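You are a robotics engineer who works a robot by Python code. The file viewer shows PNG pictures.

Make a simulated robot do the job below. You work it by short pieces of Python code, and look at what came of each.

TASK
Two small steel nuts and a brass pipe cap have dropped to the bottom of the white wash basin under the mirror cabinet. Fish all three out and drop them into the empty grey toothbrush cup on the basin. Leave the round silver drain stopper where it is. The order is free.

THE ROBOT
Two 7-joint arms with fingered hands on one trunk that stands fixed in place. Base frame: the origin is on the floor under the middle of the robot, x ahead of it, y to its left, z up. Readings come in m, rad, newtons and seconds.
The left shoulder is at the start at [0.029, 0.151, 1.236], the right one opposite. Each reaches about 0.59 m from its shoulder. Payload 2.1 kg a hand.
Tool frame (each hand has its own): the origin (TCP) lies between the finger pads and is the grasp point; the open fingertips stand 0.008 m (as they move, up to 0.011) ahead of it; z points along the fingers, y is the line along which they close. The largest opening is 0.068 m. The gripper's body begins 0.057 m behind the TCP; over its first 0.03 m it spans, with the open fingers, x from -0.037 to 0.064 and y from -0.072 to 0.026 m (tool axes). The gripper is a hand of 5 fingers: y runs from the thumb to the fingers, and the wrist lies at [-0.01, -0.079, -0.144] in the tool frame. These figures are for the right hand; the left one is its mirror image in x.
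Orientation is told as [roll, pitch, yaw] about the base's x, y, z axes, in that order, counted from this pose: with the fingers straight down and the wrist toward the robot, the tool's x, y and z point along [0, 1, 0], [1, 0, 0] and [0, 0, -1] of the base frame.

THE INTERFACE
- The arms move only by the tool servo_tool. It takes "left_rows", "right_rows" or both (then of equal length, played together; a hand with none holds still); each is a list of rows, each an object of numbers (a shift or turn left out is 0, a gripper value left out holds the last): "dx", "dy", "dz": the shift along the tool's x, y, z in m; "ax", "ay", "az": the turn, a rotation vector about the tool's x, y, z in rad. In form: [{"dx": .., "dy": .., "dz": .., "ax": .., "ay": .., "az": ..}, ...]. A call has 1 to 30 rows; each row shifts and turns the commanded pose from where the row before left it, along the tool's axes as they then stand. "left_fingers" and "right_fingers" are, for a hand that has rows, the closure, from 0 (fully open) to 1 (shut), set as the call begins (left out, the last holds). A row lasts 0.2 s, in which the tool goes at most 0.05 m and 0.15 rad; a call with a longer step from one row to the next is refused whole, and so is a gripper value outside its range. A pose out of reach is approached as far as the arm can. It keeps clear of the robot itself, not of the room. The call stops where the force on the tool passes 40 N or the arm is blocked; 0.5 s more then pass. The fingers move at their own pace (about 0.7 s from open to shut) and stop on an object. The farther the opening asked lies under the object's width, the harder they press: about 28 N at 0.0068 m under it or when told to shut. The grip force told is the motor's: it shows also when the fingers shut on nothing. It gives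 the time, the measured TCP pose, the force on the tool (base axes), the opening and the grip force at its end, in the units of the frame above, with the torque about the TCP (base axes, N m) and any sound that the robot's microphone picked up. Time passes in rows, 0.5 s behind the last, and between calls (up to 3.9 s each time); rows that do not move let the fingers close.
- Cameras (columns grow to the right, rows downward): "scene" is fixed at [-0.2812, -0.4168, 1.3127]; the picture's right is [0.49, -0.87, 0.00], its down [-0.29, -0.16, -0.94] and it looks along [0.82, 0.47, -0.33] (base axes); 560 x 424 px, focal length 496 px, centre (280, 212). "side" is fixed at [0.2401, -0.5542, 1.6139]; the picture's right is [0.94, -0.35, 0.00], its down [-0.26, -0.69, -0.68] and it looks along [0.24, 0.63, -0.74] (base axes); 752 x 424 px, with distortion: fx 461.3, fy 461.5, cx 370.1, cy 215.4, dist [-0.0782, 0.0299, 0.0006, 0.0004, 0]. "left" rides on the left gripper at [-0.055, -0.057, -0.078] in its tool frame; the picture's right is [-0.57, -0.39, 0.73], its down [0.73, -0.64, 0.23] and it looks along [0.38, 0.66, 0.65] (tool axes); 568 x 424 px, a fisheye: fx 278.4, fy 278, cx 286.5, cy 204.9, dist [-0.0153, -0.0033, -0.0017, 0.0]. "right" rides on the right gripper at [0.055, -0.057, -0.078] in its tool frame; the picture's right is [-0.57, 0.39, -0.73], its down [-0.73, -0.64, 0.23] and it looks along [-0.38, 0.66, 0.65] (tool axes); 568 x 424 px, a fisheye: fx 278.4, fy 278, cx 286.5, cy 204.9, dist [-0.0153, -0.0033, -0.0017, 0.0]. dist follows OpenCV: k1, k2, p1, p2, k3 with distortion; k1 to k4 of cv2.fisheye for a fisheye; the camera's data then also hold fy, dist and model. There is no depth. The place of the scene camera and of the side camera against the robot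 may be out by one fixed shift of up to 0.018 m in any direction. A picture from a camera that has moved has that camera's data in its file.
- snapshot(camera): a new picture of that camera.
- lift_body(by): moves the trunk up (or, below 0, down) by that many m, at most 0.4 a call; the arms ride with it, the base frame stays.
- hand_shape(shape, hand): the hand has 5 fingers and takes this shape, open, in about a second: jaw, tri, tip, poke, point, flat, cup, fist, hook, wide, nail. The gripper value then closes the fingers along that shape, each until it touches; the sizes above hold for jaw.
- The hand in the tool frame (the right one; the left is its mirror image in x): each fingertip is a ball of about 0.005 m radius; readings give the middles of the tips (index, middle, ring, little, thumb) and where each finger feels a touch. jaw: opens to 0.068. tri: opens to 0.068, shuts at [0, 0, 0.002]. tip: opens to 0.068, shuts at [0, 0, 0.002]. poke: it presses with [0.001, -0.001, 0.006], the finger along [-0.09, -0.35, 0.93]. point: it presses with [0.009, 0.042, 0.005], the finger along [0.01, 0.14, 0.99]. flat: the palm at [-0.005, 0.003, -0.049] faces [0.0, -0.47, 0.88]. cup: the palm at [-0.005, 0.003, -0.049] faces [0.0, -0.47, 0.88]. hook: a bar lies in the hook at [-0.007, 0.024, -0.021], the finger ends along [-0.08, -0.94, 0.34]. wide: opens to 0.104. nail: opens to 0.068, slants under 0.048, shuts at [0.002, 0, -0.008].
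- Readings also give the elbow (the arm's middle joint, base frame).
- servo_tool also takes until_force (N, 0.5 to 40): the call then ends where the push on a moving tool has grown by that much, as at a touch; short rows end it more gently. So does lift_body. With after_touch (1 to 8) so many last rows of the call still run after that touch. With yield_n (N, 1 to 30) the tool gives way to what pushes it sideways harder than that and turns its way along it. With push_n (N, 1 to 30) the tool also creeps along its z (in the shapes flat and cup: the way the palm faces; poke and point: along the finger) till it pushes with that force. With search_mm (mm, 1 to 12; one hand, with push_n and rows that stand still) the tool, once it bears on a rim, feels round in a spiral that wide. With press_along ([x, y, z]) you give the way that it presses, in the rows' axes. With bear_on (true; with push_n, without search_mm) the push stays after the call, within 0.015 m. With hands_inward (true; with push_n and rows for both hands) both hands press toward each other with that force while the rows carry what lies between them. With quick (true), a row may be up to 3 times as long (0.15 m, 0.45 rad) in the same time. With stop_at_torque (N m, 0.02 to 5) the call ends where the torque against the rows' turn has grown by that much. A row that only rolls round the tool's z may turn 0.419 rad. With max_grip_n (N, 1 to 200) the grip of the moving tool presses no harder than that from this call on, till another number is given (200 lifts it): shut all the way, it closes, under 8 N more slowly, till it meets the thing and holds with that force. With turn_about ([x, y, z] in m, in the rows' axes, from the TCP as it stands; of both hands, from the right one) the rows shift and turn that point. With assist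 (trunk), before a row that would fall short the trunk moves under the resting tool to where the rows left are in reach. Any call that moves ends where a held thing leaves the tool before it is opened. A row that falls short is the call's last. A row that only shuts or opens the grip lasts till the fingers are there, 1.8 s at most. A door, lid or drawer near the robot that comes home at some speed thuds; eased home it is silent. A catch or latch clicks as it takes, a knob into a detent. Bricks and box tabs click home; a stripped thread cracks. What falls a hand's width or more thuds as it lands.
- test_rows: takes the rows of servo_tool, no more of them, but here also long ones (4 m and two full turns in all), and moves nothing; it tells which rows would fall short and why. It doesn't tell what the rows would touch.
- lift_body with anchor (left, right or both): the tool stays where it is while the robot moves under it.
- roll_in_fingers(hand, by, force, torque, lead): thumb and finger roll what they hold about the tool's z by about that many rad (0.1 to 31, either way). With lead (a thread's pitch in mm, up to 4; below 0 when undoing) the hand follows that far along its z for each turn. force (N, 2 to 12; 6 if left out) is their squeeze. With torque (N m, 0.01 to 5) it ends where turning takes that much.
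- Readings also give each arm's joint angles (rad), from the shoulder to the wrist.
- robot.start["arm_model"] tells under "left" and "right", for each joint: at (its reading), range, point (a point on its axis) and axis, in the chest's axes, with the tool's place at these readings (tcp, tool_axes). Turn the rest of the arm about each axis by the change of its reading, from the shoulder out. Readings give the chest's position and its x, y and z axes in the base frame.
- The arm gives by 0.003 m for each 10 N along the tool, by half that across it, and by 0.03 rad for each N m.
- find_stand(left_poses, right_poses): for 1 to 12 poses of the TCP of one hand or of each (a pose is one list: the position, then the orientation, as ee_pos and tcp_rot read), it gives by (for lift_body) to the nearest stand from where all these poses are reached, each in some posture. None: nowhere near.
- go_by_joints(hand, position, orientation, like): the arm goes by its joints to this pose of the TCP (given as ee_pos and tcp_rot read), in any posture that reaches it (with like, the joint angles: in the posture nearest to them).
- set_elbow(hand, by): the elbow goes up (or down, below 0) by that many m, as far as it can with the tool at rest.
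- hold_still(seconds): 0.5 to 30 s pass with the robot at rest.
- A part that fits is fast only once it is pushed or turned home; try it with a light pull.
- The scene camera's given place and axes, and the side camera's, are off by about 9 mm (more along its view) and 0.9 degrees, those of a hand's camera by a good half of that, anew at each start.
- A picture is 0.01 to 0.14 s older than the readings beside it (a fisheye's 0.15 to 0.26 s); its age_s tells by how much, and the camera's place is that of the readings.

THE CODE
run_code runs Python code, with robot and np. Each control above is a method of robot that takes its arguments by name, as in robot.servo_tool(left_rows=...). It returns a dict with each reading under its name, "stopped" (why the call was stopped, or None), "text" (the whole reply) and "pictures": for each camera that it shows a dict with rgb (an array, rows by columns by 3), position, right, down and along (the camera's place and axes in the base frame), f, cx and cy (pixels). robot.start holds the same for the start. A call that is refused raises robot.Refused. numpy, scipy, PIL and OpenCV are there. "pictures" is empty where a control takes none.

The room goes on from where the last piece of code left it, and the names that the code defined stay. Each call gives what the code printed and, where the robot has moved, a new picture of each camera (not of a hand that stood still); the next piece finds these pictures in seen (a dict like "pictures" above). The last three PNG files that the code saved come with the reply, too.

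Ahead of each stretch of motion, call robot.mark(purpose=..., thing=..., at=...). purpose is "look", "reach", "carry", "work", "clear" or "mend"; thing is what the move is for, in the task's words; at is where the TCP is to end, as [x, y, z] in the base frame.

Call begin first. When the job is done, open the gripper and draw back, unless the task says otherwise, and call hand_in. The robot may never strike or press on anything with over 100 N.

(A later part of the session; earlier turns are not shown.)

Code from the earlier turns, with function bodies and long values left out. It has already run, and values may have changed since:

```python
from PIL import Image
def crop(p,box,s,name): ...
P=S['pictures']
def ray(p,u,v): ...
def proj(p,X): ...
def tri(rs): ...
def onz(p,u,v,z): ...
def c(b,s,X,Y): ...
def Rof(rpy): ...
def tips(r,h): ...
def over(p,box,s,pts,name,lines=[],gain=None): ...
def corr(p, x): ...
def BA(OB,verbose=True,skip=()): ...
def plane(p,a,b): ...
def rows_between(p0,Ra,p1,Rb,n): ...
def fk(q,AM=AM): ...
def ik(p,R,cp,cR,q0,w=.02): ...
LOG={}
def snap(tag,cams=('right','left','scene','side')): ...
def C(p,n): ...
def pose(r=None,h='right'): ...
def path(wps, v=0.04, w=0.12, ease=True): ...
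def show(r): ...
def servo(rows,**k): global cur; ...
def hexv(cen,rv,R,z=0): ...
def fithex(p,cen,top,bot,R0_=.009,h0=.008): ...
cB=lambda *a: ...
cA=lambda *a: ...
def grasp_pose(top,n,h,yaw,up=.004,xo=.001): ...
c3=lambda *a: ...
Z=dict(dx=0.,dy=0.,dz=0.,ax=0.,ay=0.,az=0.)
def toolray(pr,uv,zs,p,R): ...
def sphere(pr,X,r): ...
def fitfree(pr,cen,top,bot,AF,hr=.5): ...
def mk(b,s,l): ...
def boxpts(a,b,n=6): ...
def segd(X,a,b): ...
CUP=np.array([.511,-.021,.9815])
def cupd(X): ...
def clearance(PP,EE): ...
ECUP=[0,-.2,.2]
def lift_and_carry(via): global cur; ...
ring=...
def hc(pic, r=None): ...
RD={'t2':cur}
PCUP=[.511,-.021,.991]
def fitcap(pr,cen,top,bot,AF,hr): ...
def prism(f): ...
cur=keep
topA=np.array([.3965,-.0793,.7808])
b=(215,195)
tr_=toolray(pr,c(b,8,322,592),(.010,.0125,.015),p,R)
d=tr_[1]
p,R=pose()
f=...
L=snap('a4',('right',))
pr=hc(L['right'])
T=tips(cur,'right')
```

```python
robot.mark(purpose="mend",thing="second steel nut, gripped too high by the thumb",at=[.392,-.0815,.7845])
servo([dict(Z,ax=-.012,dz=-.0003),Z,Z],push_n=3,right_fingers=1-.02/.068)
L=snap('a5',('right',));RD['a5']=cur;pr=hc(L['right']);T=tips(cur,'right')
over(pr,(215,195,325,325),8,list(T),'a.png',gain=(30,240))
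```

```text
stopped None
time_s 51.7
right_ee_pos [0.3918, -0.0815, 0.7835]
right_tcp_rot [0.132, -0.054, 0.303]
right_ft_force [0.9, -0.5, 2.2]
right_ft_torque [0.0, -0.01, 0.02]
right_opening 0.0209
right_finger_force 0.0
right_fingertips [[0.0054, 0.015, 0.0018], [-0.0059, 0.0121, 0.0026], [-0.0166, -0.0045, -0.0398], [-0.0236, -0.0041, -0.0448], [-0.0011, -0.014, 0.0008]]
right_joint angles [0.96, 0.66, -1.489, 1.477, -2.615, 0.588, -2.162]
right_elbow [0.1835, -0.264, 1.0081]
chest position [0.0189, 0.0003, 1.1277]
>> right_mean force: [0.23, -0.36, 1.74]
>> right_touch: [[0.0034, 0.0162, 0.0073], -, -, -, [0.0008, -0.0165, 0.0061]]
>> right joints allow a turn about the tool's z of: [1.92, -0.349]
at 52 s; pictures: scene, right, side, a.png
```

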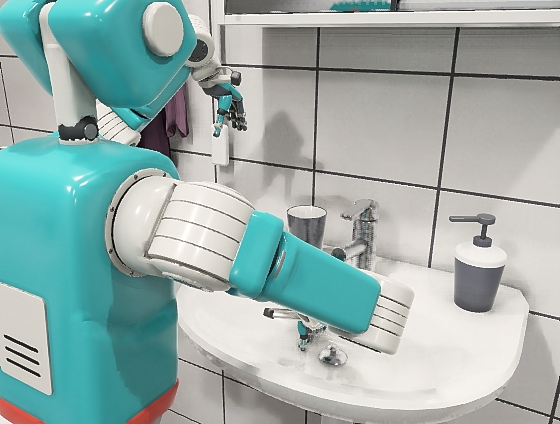

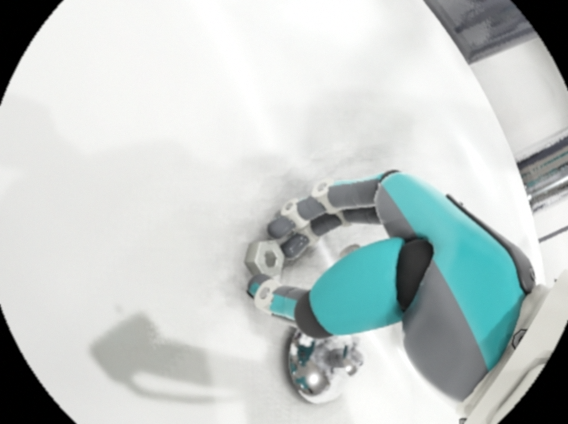

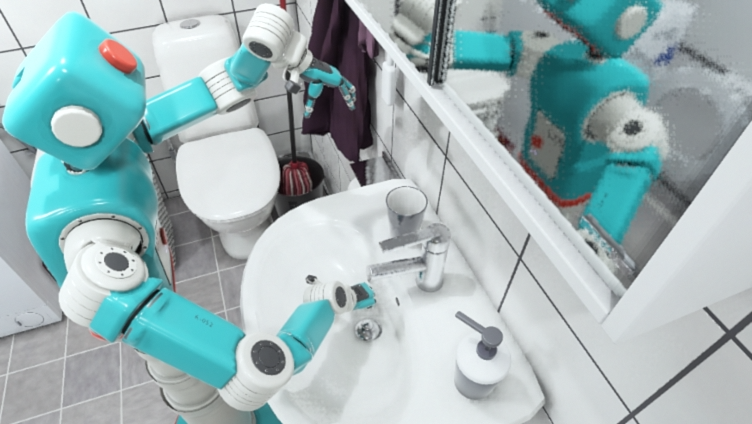

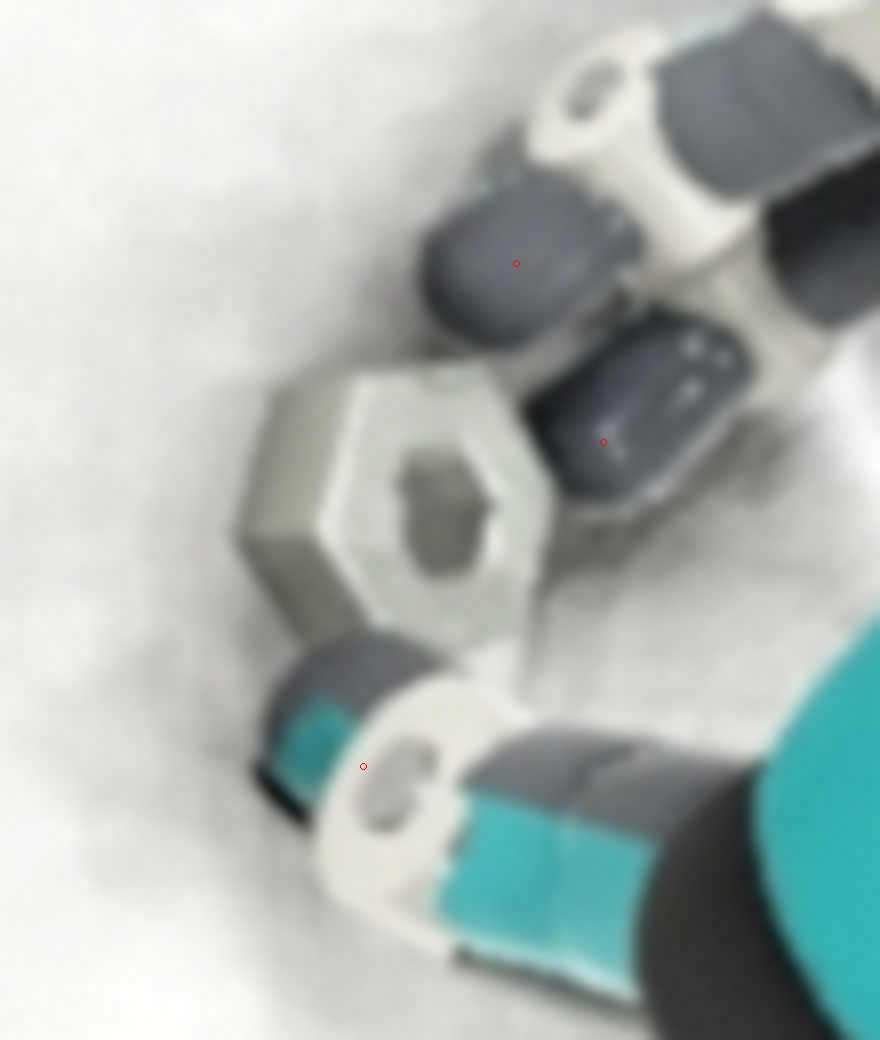

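```python
p,R=pose()
f=fitfree(pr,topA,mk(b,8,{0:(487,360),1:(555,505),2:(525,655),4:(318,533),5:(357,377)}),mk(b,8,{5:(277,383),4:(235,538)}),.0146,.46);print(R.T@(f[0]-p),R.T@f[1])
print(toolray(pr,c(b,8,440,513),(0,.001,.002,.003),p,R))
print('tool yaw',np.degrees(np.arctan2(R[1,1],R[0,1])))
for k,top,bot in [('t5',{5:(352,398),4:(330,560)},{})]:pass
over(hc(LOG['t5']['right'],RD['t5']),(235,225,300,290),14,[],'a.png',gain=(30,200))
over(hc(LOG['a4']['right'],RD['a4']),(235,225,300,290),14,[],'b.png',gain=(30,200))
```

```text
AF 0.0146 cost 5.8 normal [ 0.0217 -0.1783  0.9837] flat 4.2 h 0.0059 top [ 0.3873 -0.0786  0.7871]
[ 0.0046 -0.0032 -0.0032] [-0.0455  0.0206 -0.9987]
[[ 0.0029 -0.0011  0.    ]
 [ 0.0022 -0.0004  0.001 ]
 [ 0.0016  0.0003  0.002 ]
 [ 0.0009  0.001   0.003 ]]
tool yaw 17.36062119246394
at 52 s; pictures: a.png, b.png
```

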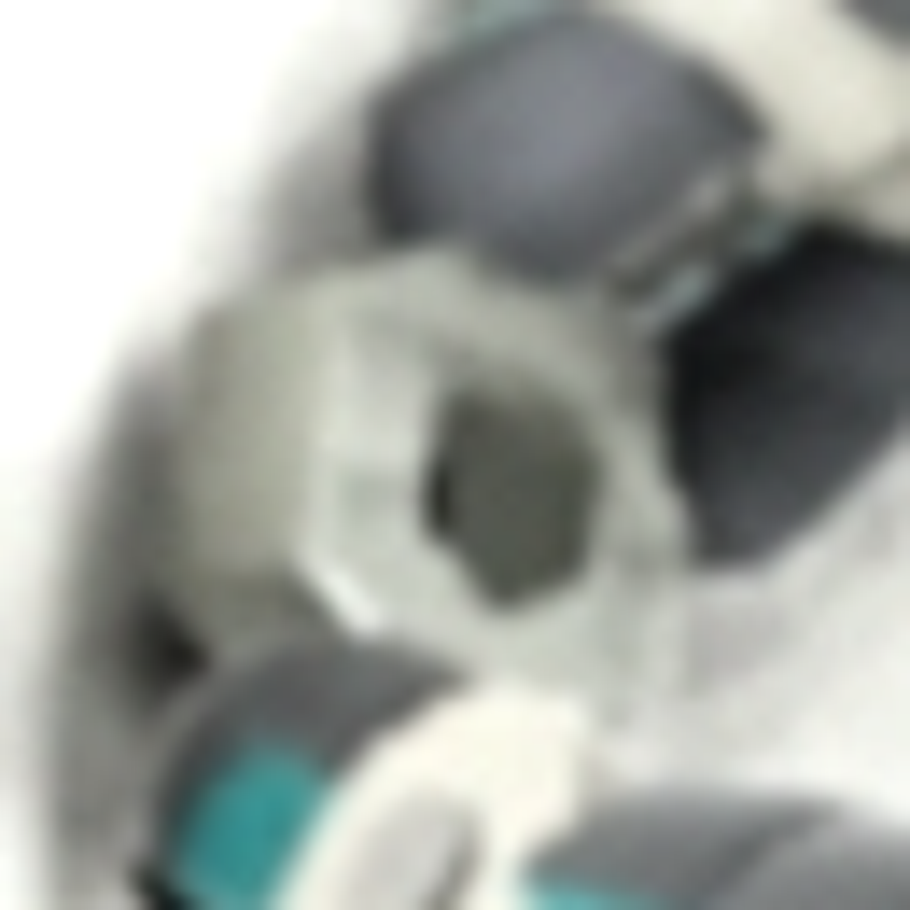

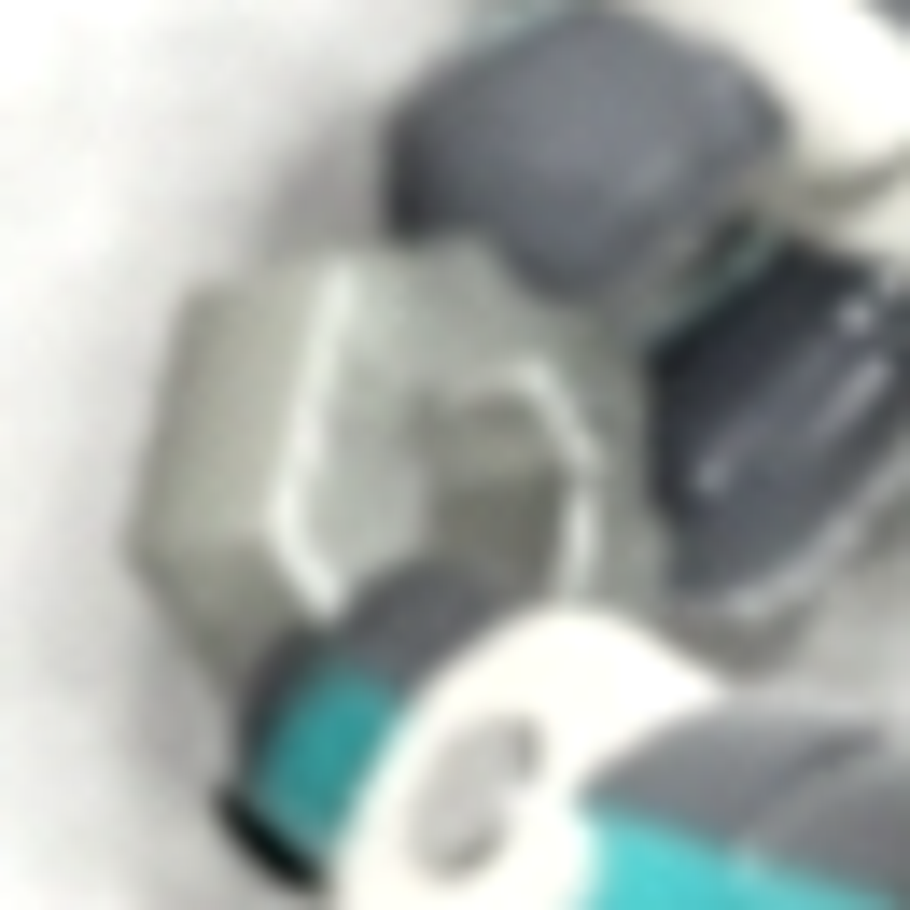

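```python
servo([dict(Z,dz=-.0015,dx=.0008,az=.05),dict(Z,dx=.0009,az=.11),dict(Z,dz=.0016,az=.06),Z],until_force=4)
L=snap('a6',('right',));RD['a6']=cur;pr=hc(L['right']);T=tips(cur,'right')
over(pr,(215,195,325,325),8,list(T),'a.png',gain=(30,240))
```

```text
stopped None
time_s 53.0
right_ee_pos [0.3906, -0.0806, 0.7839]
right_tcp_rot [0.148, -0.026, 0.085]
right_ft_force [-0.2, -0.4, 3.1]
right_ft_torque [0.02, 0.05, 0.02]
right_opening 0.0204
right_finger_force 0.0
right_fingertips [[0.0057, 0.0145, 0.0023], [-0.005, 0.0143, 0.002], [-0.0161, -0.0047, -0.0378], [-0.0239, -0.0055, -0.0425], [-0.0007, -0.014, 0.0018]]
right_joint angles [0.89, 0.62, -1.391, 1.518, -2.761, 0.792, -1.93]
right_elbow [0.1814, -0.2551, 0.9946]
chest position [0.0188, 0.0002, 1.1277]
>> right_touch: [[0.0083, 0.0147, 0.0061], -, -, -, [0.002, -0.0153, 0.008]]
>> right joints allow a turn about the tool's z of: [1.745, -0.524]
at 53 s; pictures: scene, right, side, a.png
```

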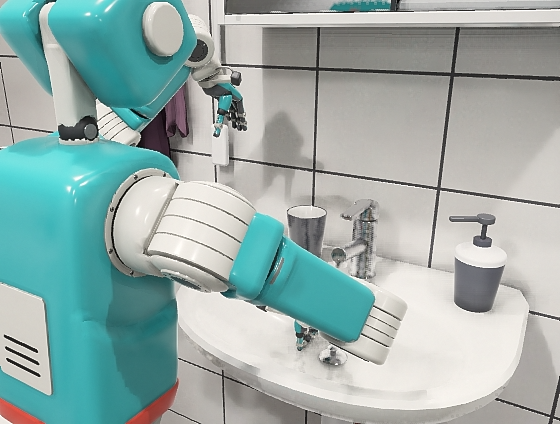

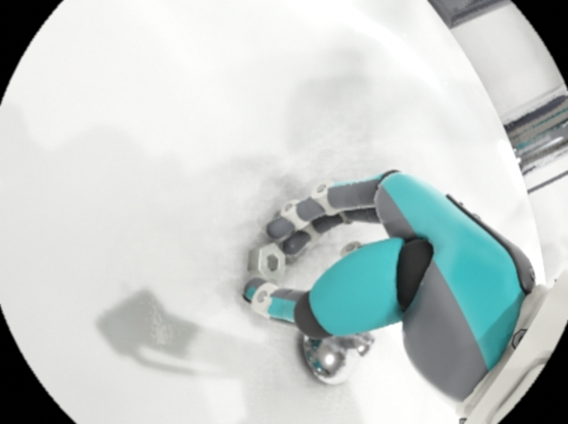

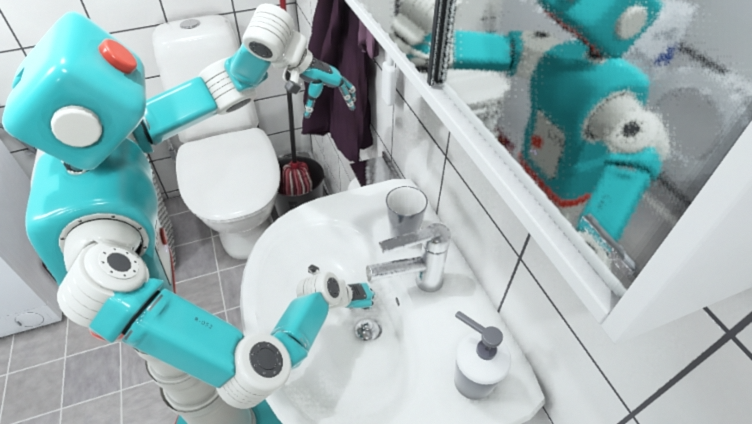

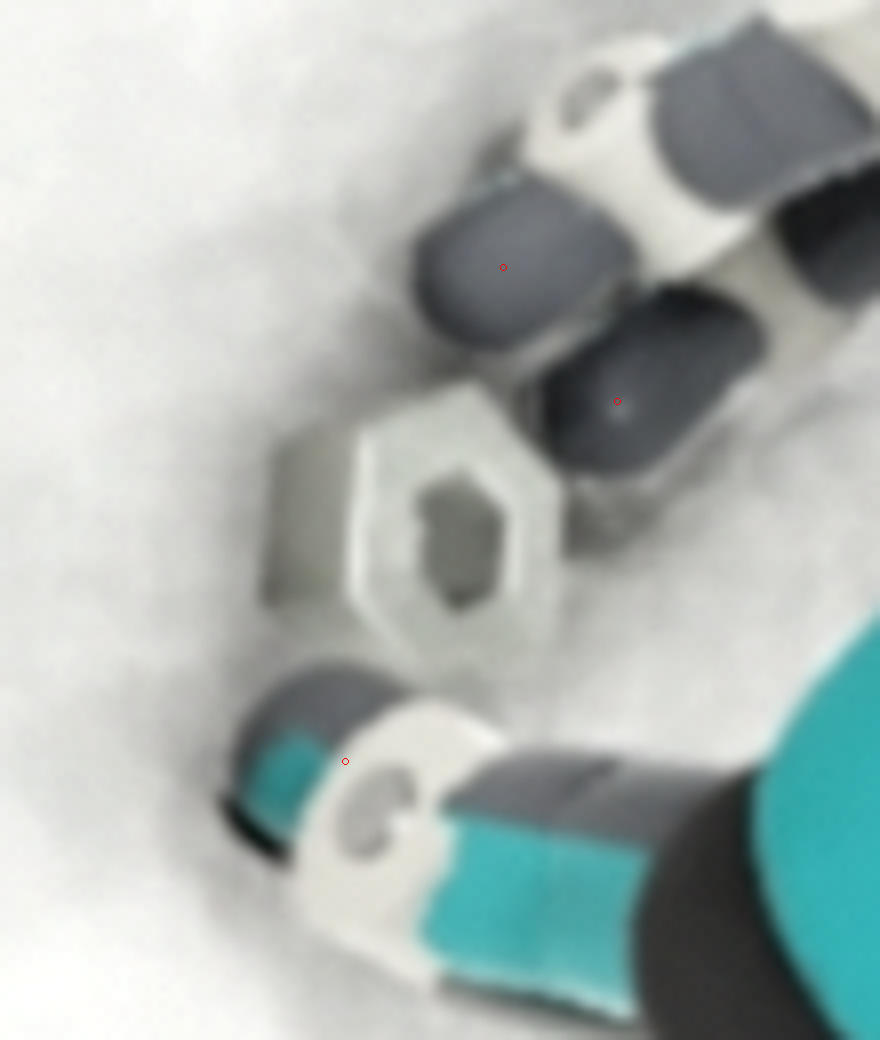

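```python
servo([Z]*5,push_n=2,right_fingers=1.,max_grip_n=2.5)
L=snap('a7',('right',));RD['a7']=cur;pr=hc(L['right']);T=tips(cur,'right')
over(pr,(215,195,325,325),8,list(T),'a.png',gain=(30,240))
```

```text
stopped None
time_s 54.3
right_ee_pos [0.3897, -0.0814, 0.7853]
right_tcp_rot [0.146, -0.025, 0.087]
right_ft_force [-1.0, -0.2, 2.4]
right_ft_torque [0.04, 0.05, 0.0]
right_opening 0.011
right_finger_force 2.6
right_fingertips [[0.0058, 0.0104, 0.0036], [-0.0056, 0.0096, 0.0036], [-0.016, -0.0047, -0.0382], [-0.0239, -0.0051, -0.0429], [-0.0007, -0.0117, 0.0023]]
right_joint angles [0.89, 0.621, -1.391, 1.522, -2.758, 0.792, -1.932]
right_elbow [0.1782, -0.2587, 0.9968]
chest position [0.0187, 0.0002, 1.1277]
>> right_mean force: [-0.24, -0.82, 2.46]
>> right_touch: [[0.0047, 0.0085, 0.0046], [-0.0042, 0.0079, 0.0025], -, -, [0.0007, -0.0106, 0.0049]]
>> right joints allow a turn about the tool's z of: [1.745, -0.524]
at 54 s; pictures: scene, right, side, a.png
```

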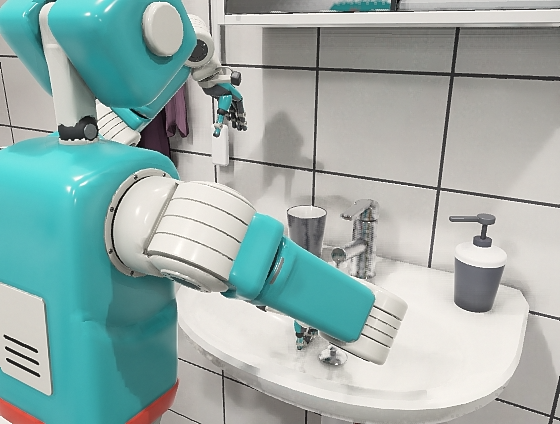

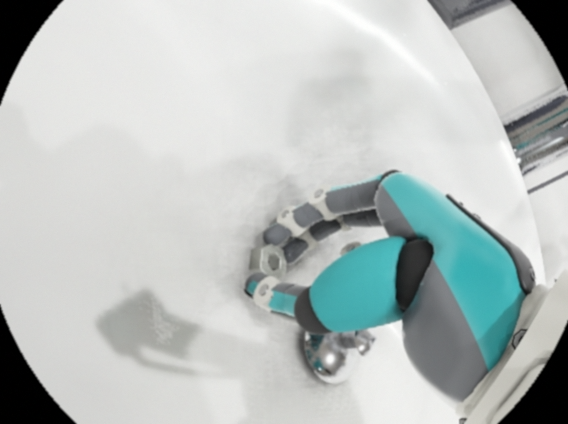

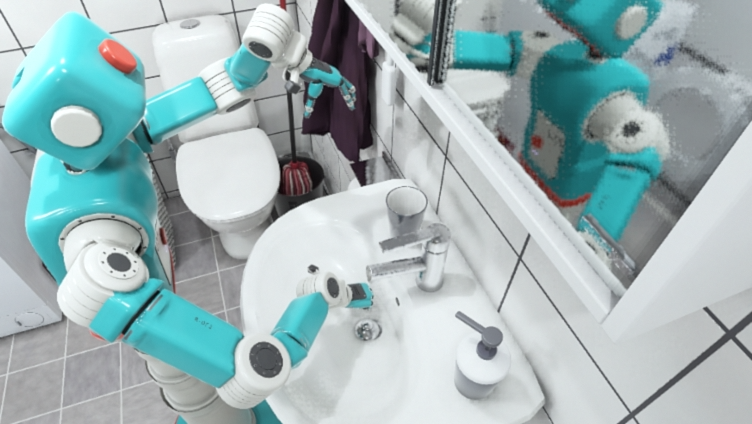

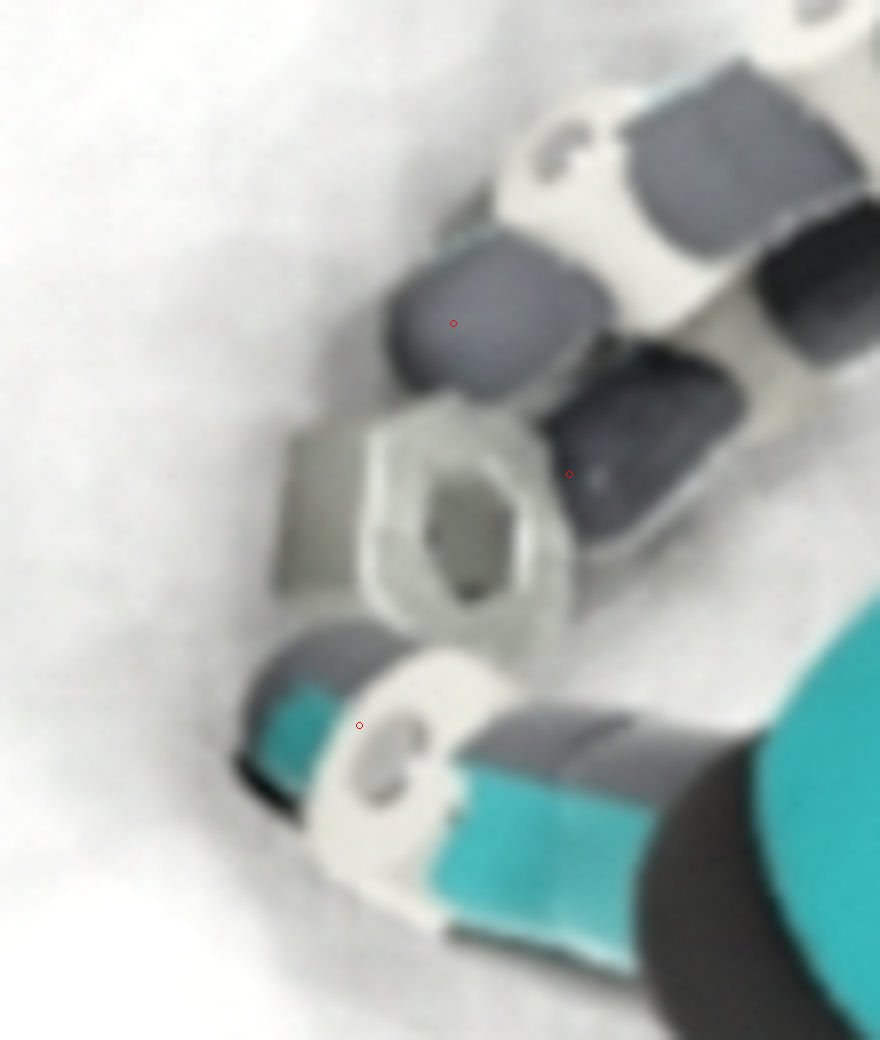

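```python
robot.mark(purpose="carry",thing="second steel nut to the grey toothbrush cup",at=PCUP)
servo([dict(Z,dz=-.002),dict(Z,dz=-.005),dict(Z,dz=-.007,dx=.001,dy=-.001),dict(Z,dz=-.006,dx=.002,dy=-.002)])
L=snap('a8',('right',));RD['a8']=cur;pr=hc(L['right']);T=tips(cur,'right')
over(pr,(215,195,325,325),8,list(T),'a.png',gain=(30,240))
```

```text
stopped None
time_s 55.5
right_ee_pos [0.3867, -0.0812, 0.8046]
right_tcp_rot [0.146, -0.026, 0.086]
right_ft_force [0.1, 0.5, -0.3]
right_ft_torque [0.0, 0.02, -0.01]
right_opening 0.0112
right_finger_force 2.5
right_fingertips [[0.0058, 0.0089, 0.0029], [-0.005, 0.0098, 0.0024], [-0.0162, -0.0038, -0.0388], [-0.0236, -0.0049, -0.044], [-0.0007, -0.0117, 0.0023]]
right_joint angles [0.918, 0.668, -1.382, 1.63, -2.73, 0.864, -1.929]
right_elbow [0.1753, -0.2659, 1.0017]
chest position [0.019, 0.0003, 1.1277]
>> right_touch: [[0.0043, 0.0064, 0.0028], [-0.004, 0.0072, 0.0016], -, -, [0.0002, -0.0081, 0.0026]]
>> right joints allow a turn about the tool's z of: [1.92, -0.524]
at 56 s; pictures: scene, right, side, a.png
```

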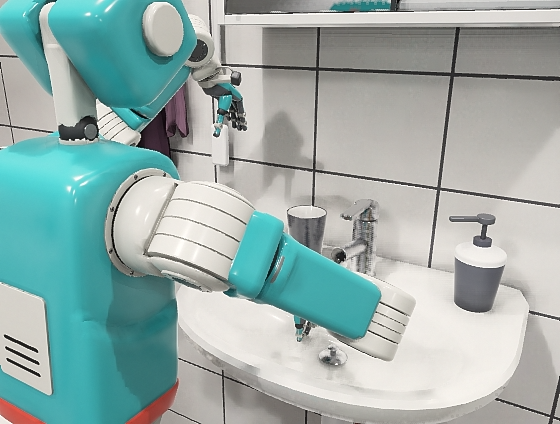

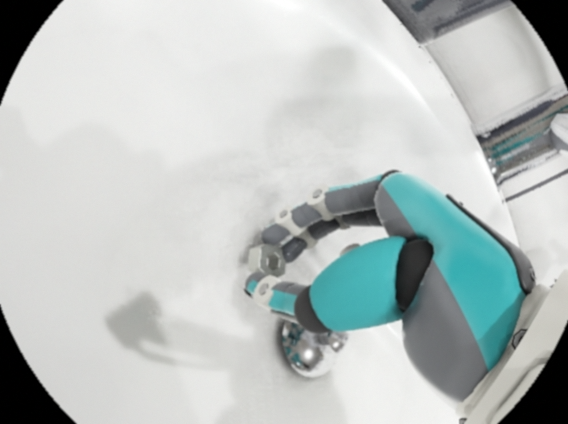

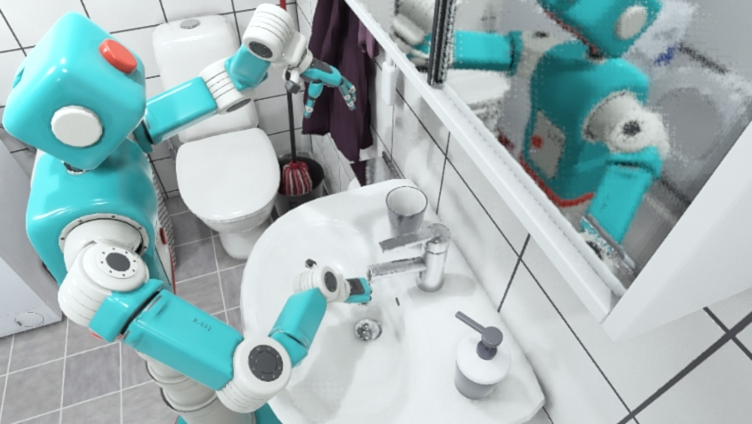

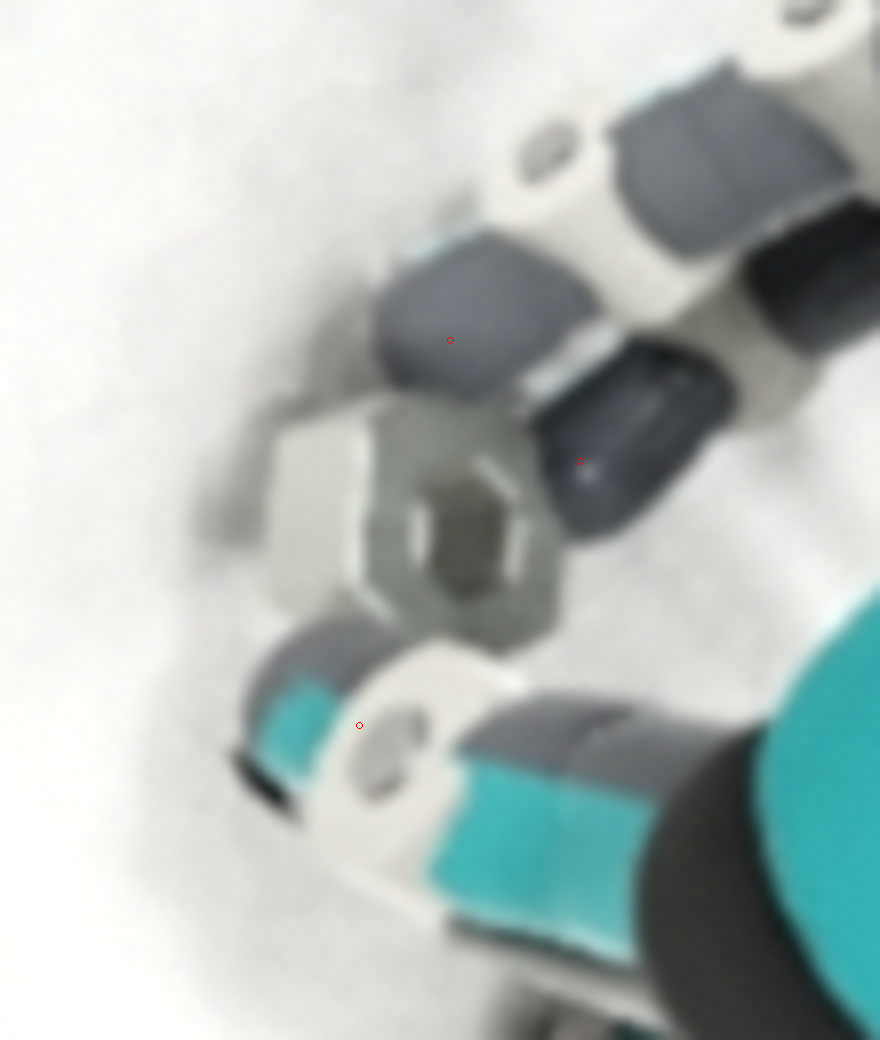

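```python
rows,PP,EE=path([([.366,-.053,.868],[.07,-.05,.13]),([.376,-.042,.98],[.01,-.1,.18]),([.455,-.027,1.027],[0,-.17,.2]),([.505,-.0215,1.008],ECUP),(PCUP,ECUP)],v=.032,w=.1)
cl=clearance(PP,EE);print(len(rows),cl)
t=robot.test_rows(right_rows=rows);print(t['text'])
if 'every row' in t['text'] and min(v[0] for v in cl.values())>.006:
    robot.mark(purpose="carry",thing="second steel nut to the grey toothbrush cup",at=PCUP)
    servo(rows)
    L=snap('c5');T=tips(cur,'right')
    over(hc(L['right']),(130,130,400,400),3,list(T),'a.png',lines=[ring])
```

```text
13 {'spout': (np.float64(0.031), array([ 0.367, -0.055,  0.863])), 'lever': (np.float64(0.046), array([ 0.369, -0.046,  0.934])), 'tap': (np.float64(0.053), array([ 0.511, -0.021,  0.991])), 'cup': (np.float64(0.01), array([ 0.51 , -0.021,  0.997])), 'wall': (np.float64(0.047), array([ 0.511, -0.021,  0.991]))}
every row is in reach
right fingertips at the last pose, as now bent (base frame): [[0.52, -0.012, 0.989], [0.523, -0.023, 0.991], [0.504, -0.038, 1.028], [0.503, -0.046, 1.033], [0.501, -0.022, 0.986]]
stopped None
time_s 58.5
right_ee_pos [0.5102, -0.0189, 0.9901]
right_tcp_rot [-0.005, -0.199, 0.204]
right_ft_force [0.1, 0.4, -0.8]
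right_ft_torque [0.03, -0.03, 0.01]
right_opening 0.0113
right_finger_force 1.9
right_fingertips [[0.0056, 0.0106, 0.0027], [-0.0067, 0.0104, 0.0021], [-0.0162, -0.0038, -0.0388], [-0.0236, -0.0049, -0.044], [-0.0002, -0.0116, 0.0015]]
right_joint angles [1.456, 0.25, -1.253, 1.127, -2.386, 1.052, -2.419]
right_elbow [0.2534, -0.1828, 1.0919]
chest position [0.0194, 0.0006, 1.1277]
>> right_touch: [[0.0039, 0.006, 0.0028], [-0.0036, 0.007, 0.0018], -, -, [0.0015, -0.007, 0.0021]]
>> right joints allow a turn about the tool's z of: [0.873, -0.349]
at 58 s; pictures: scene, right, side, a.png
```

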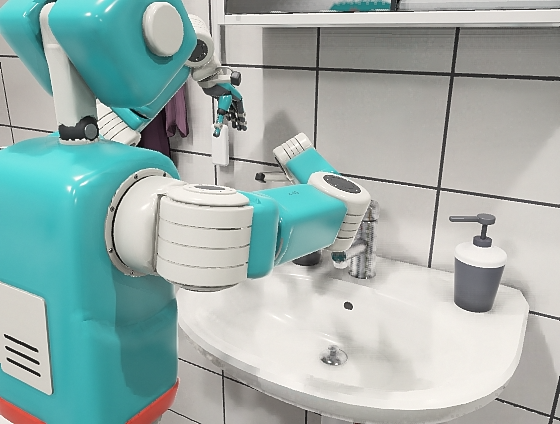

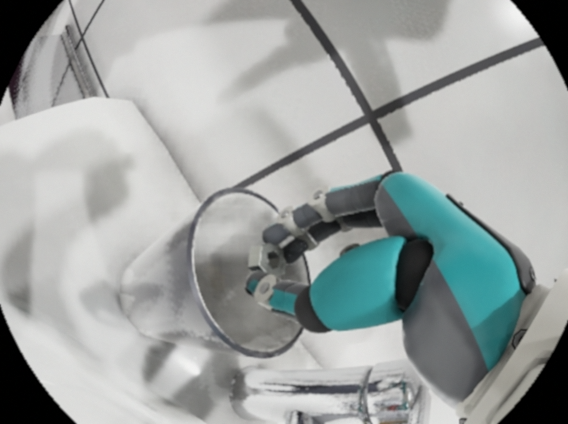

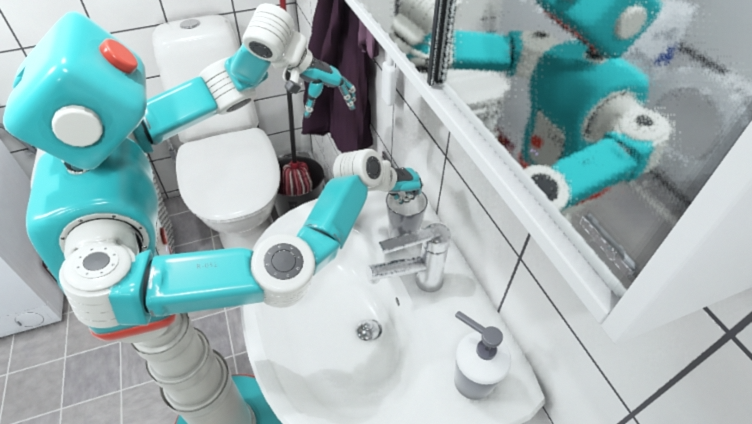

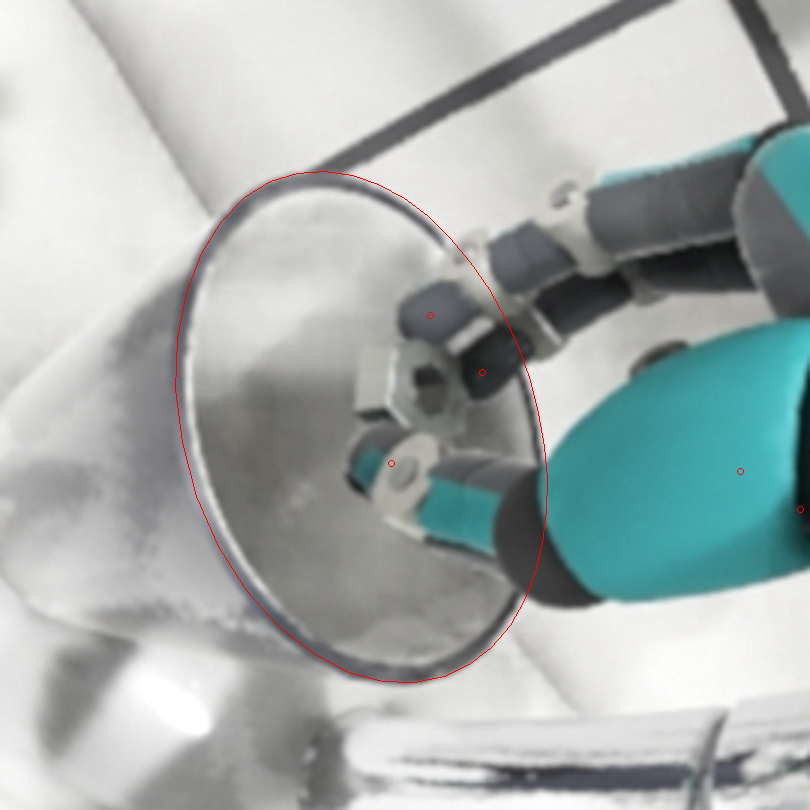

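```python
robot.mark(purpose="clear",thing="second steel nut, dropped into the grey toothbrush cup",at=[.512,-.068,1.085])
servo([Z],right_fingers=1-.03/.068)
rows,PP,EE=path([([.51,-.026,1.025],[0,-.18,.15]),([.512,-.068,1.085],[0,-.12,-.1])],v=.035,w=.11)
cl=clearance(PP,EE);print(len(rows),cl)
t=robot.test_rows(right_rows=rows);print(t['text'])
if 'every row' in t['text'] and min(v[0] for v in cl.values())>.006:
    servo(rows)
    L=snap('e1');pr=hc(L['right']);u,v=proj(pr,CUP).astype(int)
    over(pr,(u-65,v-65,u+65,v+65),8,[],'a.png',gain=(30,240))
```

```text
stopped None
time_s 59.7
right_ee_pos [0.5099, -0.0188, 0.9901]
right_tcp_rot [-0.003, -0.199, 0.204]
right_ft_force [0.3, -0.4, -0.5]
right_ft_torque [-0.03, 0.0, -0.01]
right_opening 0.0301
right_finger_force 0.0
right_fingertips [[0.0059, 0.0204, 0.0029], [-0.0062, 0.0201, 0.0017], [-0.0162, -0.0054, -0.0371], [-0.0234, -0.0054, -0.0404], [-0.0004, -0.0199, 0.0008]]
right_joint angles [1.456, 0.25, -1.253, 1.129, -2.386, 1.052, -2.417]
right_elbow [0.2534, -0.1828, 1.0919]
chest position [0.0193, 0.0006, 1.1277]
>> right_mean force: [0.23, -0.19, 0.04]
>> right joints allow a turn about the tool's z of: [0.873, -0.349]
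6 {'spout': (np.float64(0.075), array([ 0.51 , -0.019,  0.99 ])), 'lever': (np.float64(0.052), array([ 0.51 , -0.019,  0.99 ])), 'tap': (np.float64(0.055), array([ 0.51 , -0.019,  0.99 ])), 'cup': (np.float64(0.009), array([ 0.51 , -0.019,  0.99 ])), 'wall': (np.float64(0.048), array([ 0.51 , -0.019,  0.99 ]))}
every row is in reach
right fingertips at the last pose, as now bent (base frame): [[0.535, -0.065, 1.085], [0.533, -0.077, 1.086], [0.503, -0.084, 1.122], [0.502, -0.092, 1.126], [0.495, -0.067, 1.081]]
stopped None
time_s 62.1
right_ee_pos [0.515, -0.0702, 1.0848]
right_tcp_rot [-0.001, -0.119, -0.103]
right_ft_force [-0.7, -0.1, -0.8]
right_ft_torque [-0.01, 0.02, 0.03]
right_opening 0.0303
right_finger_force 0.0
right_fingertips [[0.0059, 0.0204, 0.0029], [-0.0062, 0.0201, 0.0017], [-0.0162, -0.0054, -0.0371], [-0.0234, -0.0054, -0.0404], [-0.0004, -0.0199, 0.0008]]
right_joint angles [1.73, 0.215, -1.203, 0.937, -2.278, 1.374, -2.377]
right_elbow [0.2555, -0.1722, 1.1526]
chest position [0.0194, 0.0006, 1.1277]
>> right joints allow a turn about the tool's z of: [0.524, -0.524]
at 62 s; pictures: scene, right, side, a.png
```

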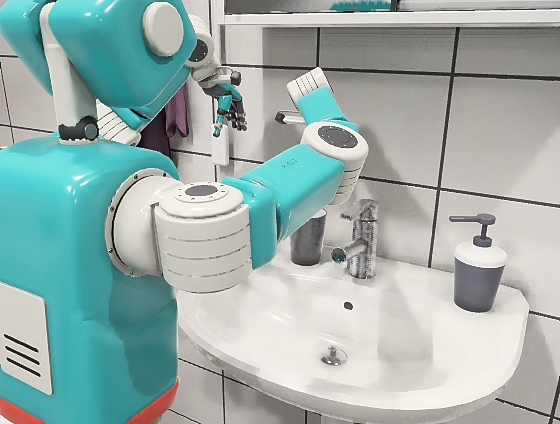

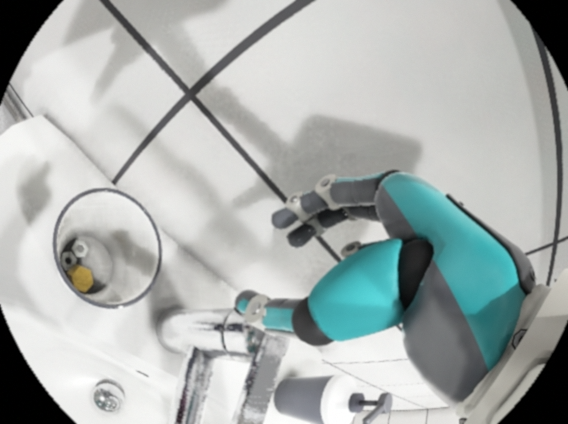

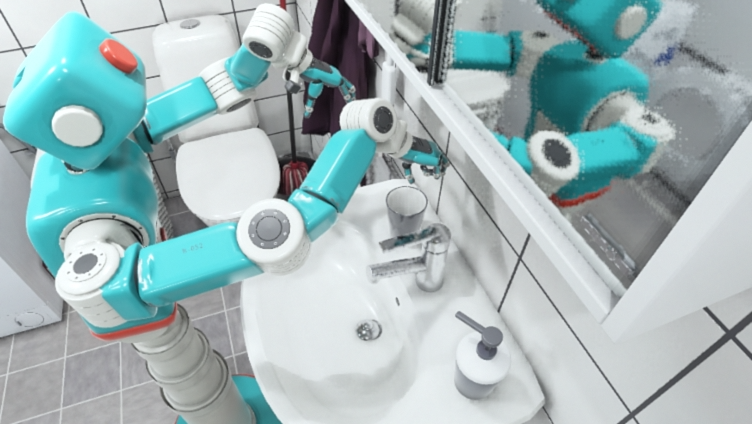

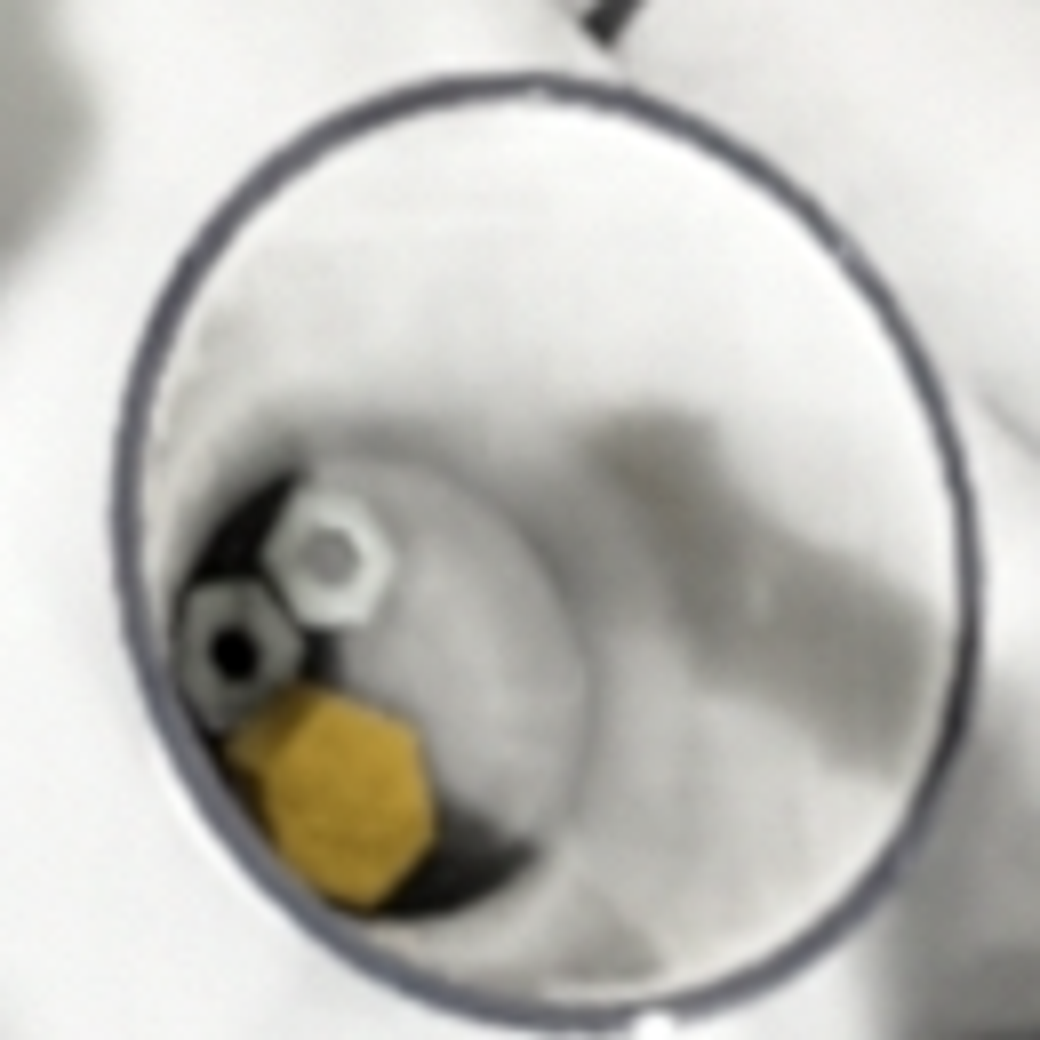

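```python
END=[.34,-.15,1.11]
rows,PP,EE=path([([.43,-.095,1.1],[0,-.08,-.05]),(END,[0,0,0])],v=.04,w=.11)
cl=clearance(PP,EE);print(len(rows),cl)
t=robot.test_rows(right_rows=rows);print(t['text'])
if 'every row' in t['text'] and min(v[0] for v in cl.values())>.02:
    robot.mark(purpose="clear",thing="right hand, away from the cup and the tap",at=END)
    servo(rows,right_fingers=0.,max_grip_n=200)
L=snap('end')
a=np.hstack([P['side']['rgb'][170:410,330:530],L['side']['rgb'][170:410,330:530]])
Image.fromarray(a).resize((1200,720),Image.BICUBIC).save('a.png')
```

```text
7 {'spout': (np.float64(0.111), array([ 0.441, -0.091,  1.098])), 'lever': (np.float64(0.057), array([ 0.441, -0.091,  1.098])), 'tap': (np.float64(0.069), array([ 0.515, -0.07 ,  1.085])), 'cup': (np.float64(0.09), array([ 0.515, -0.07 ,  1.085])), 'wall': (np.float64(0.046), array([ 0.515, -0.07 ,  1.085]))}
every row is in reach
right fingertips at the last pose, as now bent (base frame): [[0.359, -0.143, 1.108], [0.359, -0.155, 1.109], [0.334, -0.165, 1.148], [0.334, -0.173, 1.152], [0.319, -0.149, 1.109]]
stopped None
time_s 64.5
right_ee_pos [0.3399, -0.1496, 1.111]
right_tcp_rot [-0.003, 0.004, 0.003]
right_ft_force [0.5, 0.0, -0.5]
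right_ft_torque [0.0, 0.0, 0.0]
right_opening 0.0637
right_finger_force 0.0
right_fingertips [[0.0061, 0.0384, 0.0013], [-0.0068, 0.038, 0.0033], [-0.0162, -0.0054, -0.0371], [-0.0234, -0.0054, -0.0404], [-0.0002, -0.039, 0.001]]
right_joint angles [1.751, 0.948, -1.04, 2.079, -1.805, 1.78, -2.122]
right_elbow [0.18, -0.3152, 1.1507]
chest position [0.02, -0.0005, 1.1255]
>> right joints allow a turn about the tool's z of: [2.269, -0.698]
at 65 s; pictures: scene, right, side, a.png
```

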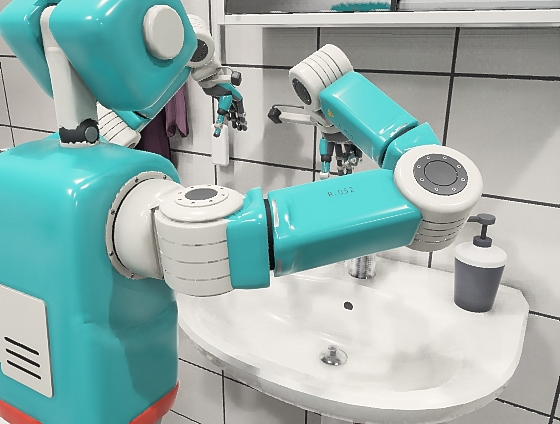

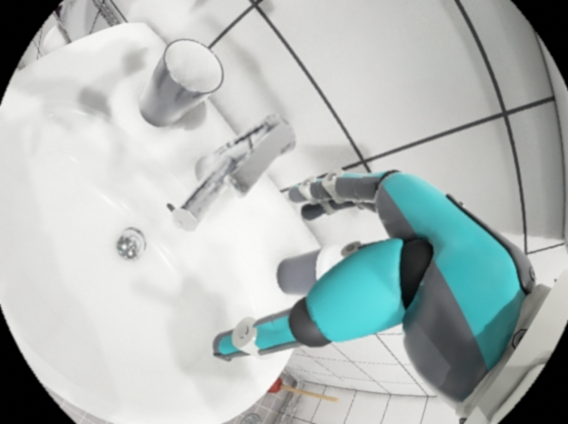

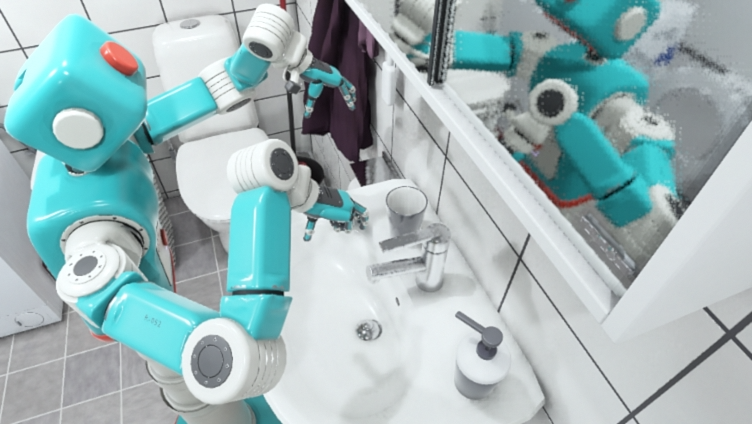

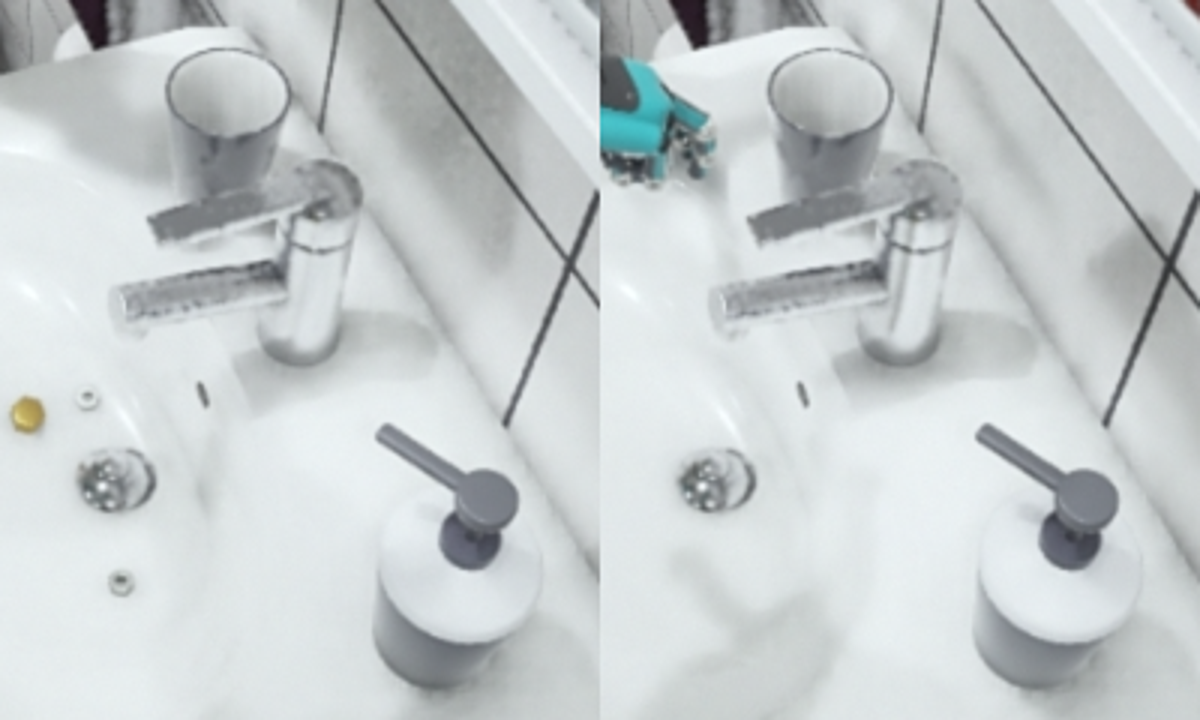

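Request:
hand_in()

```text
Handed in.
```

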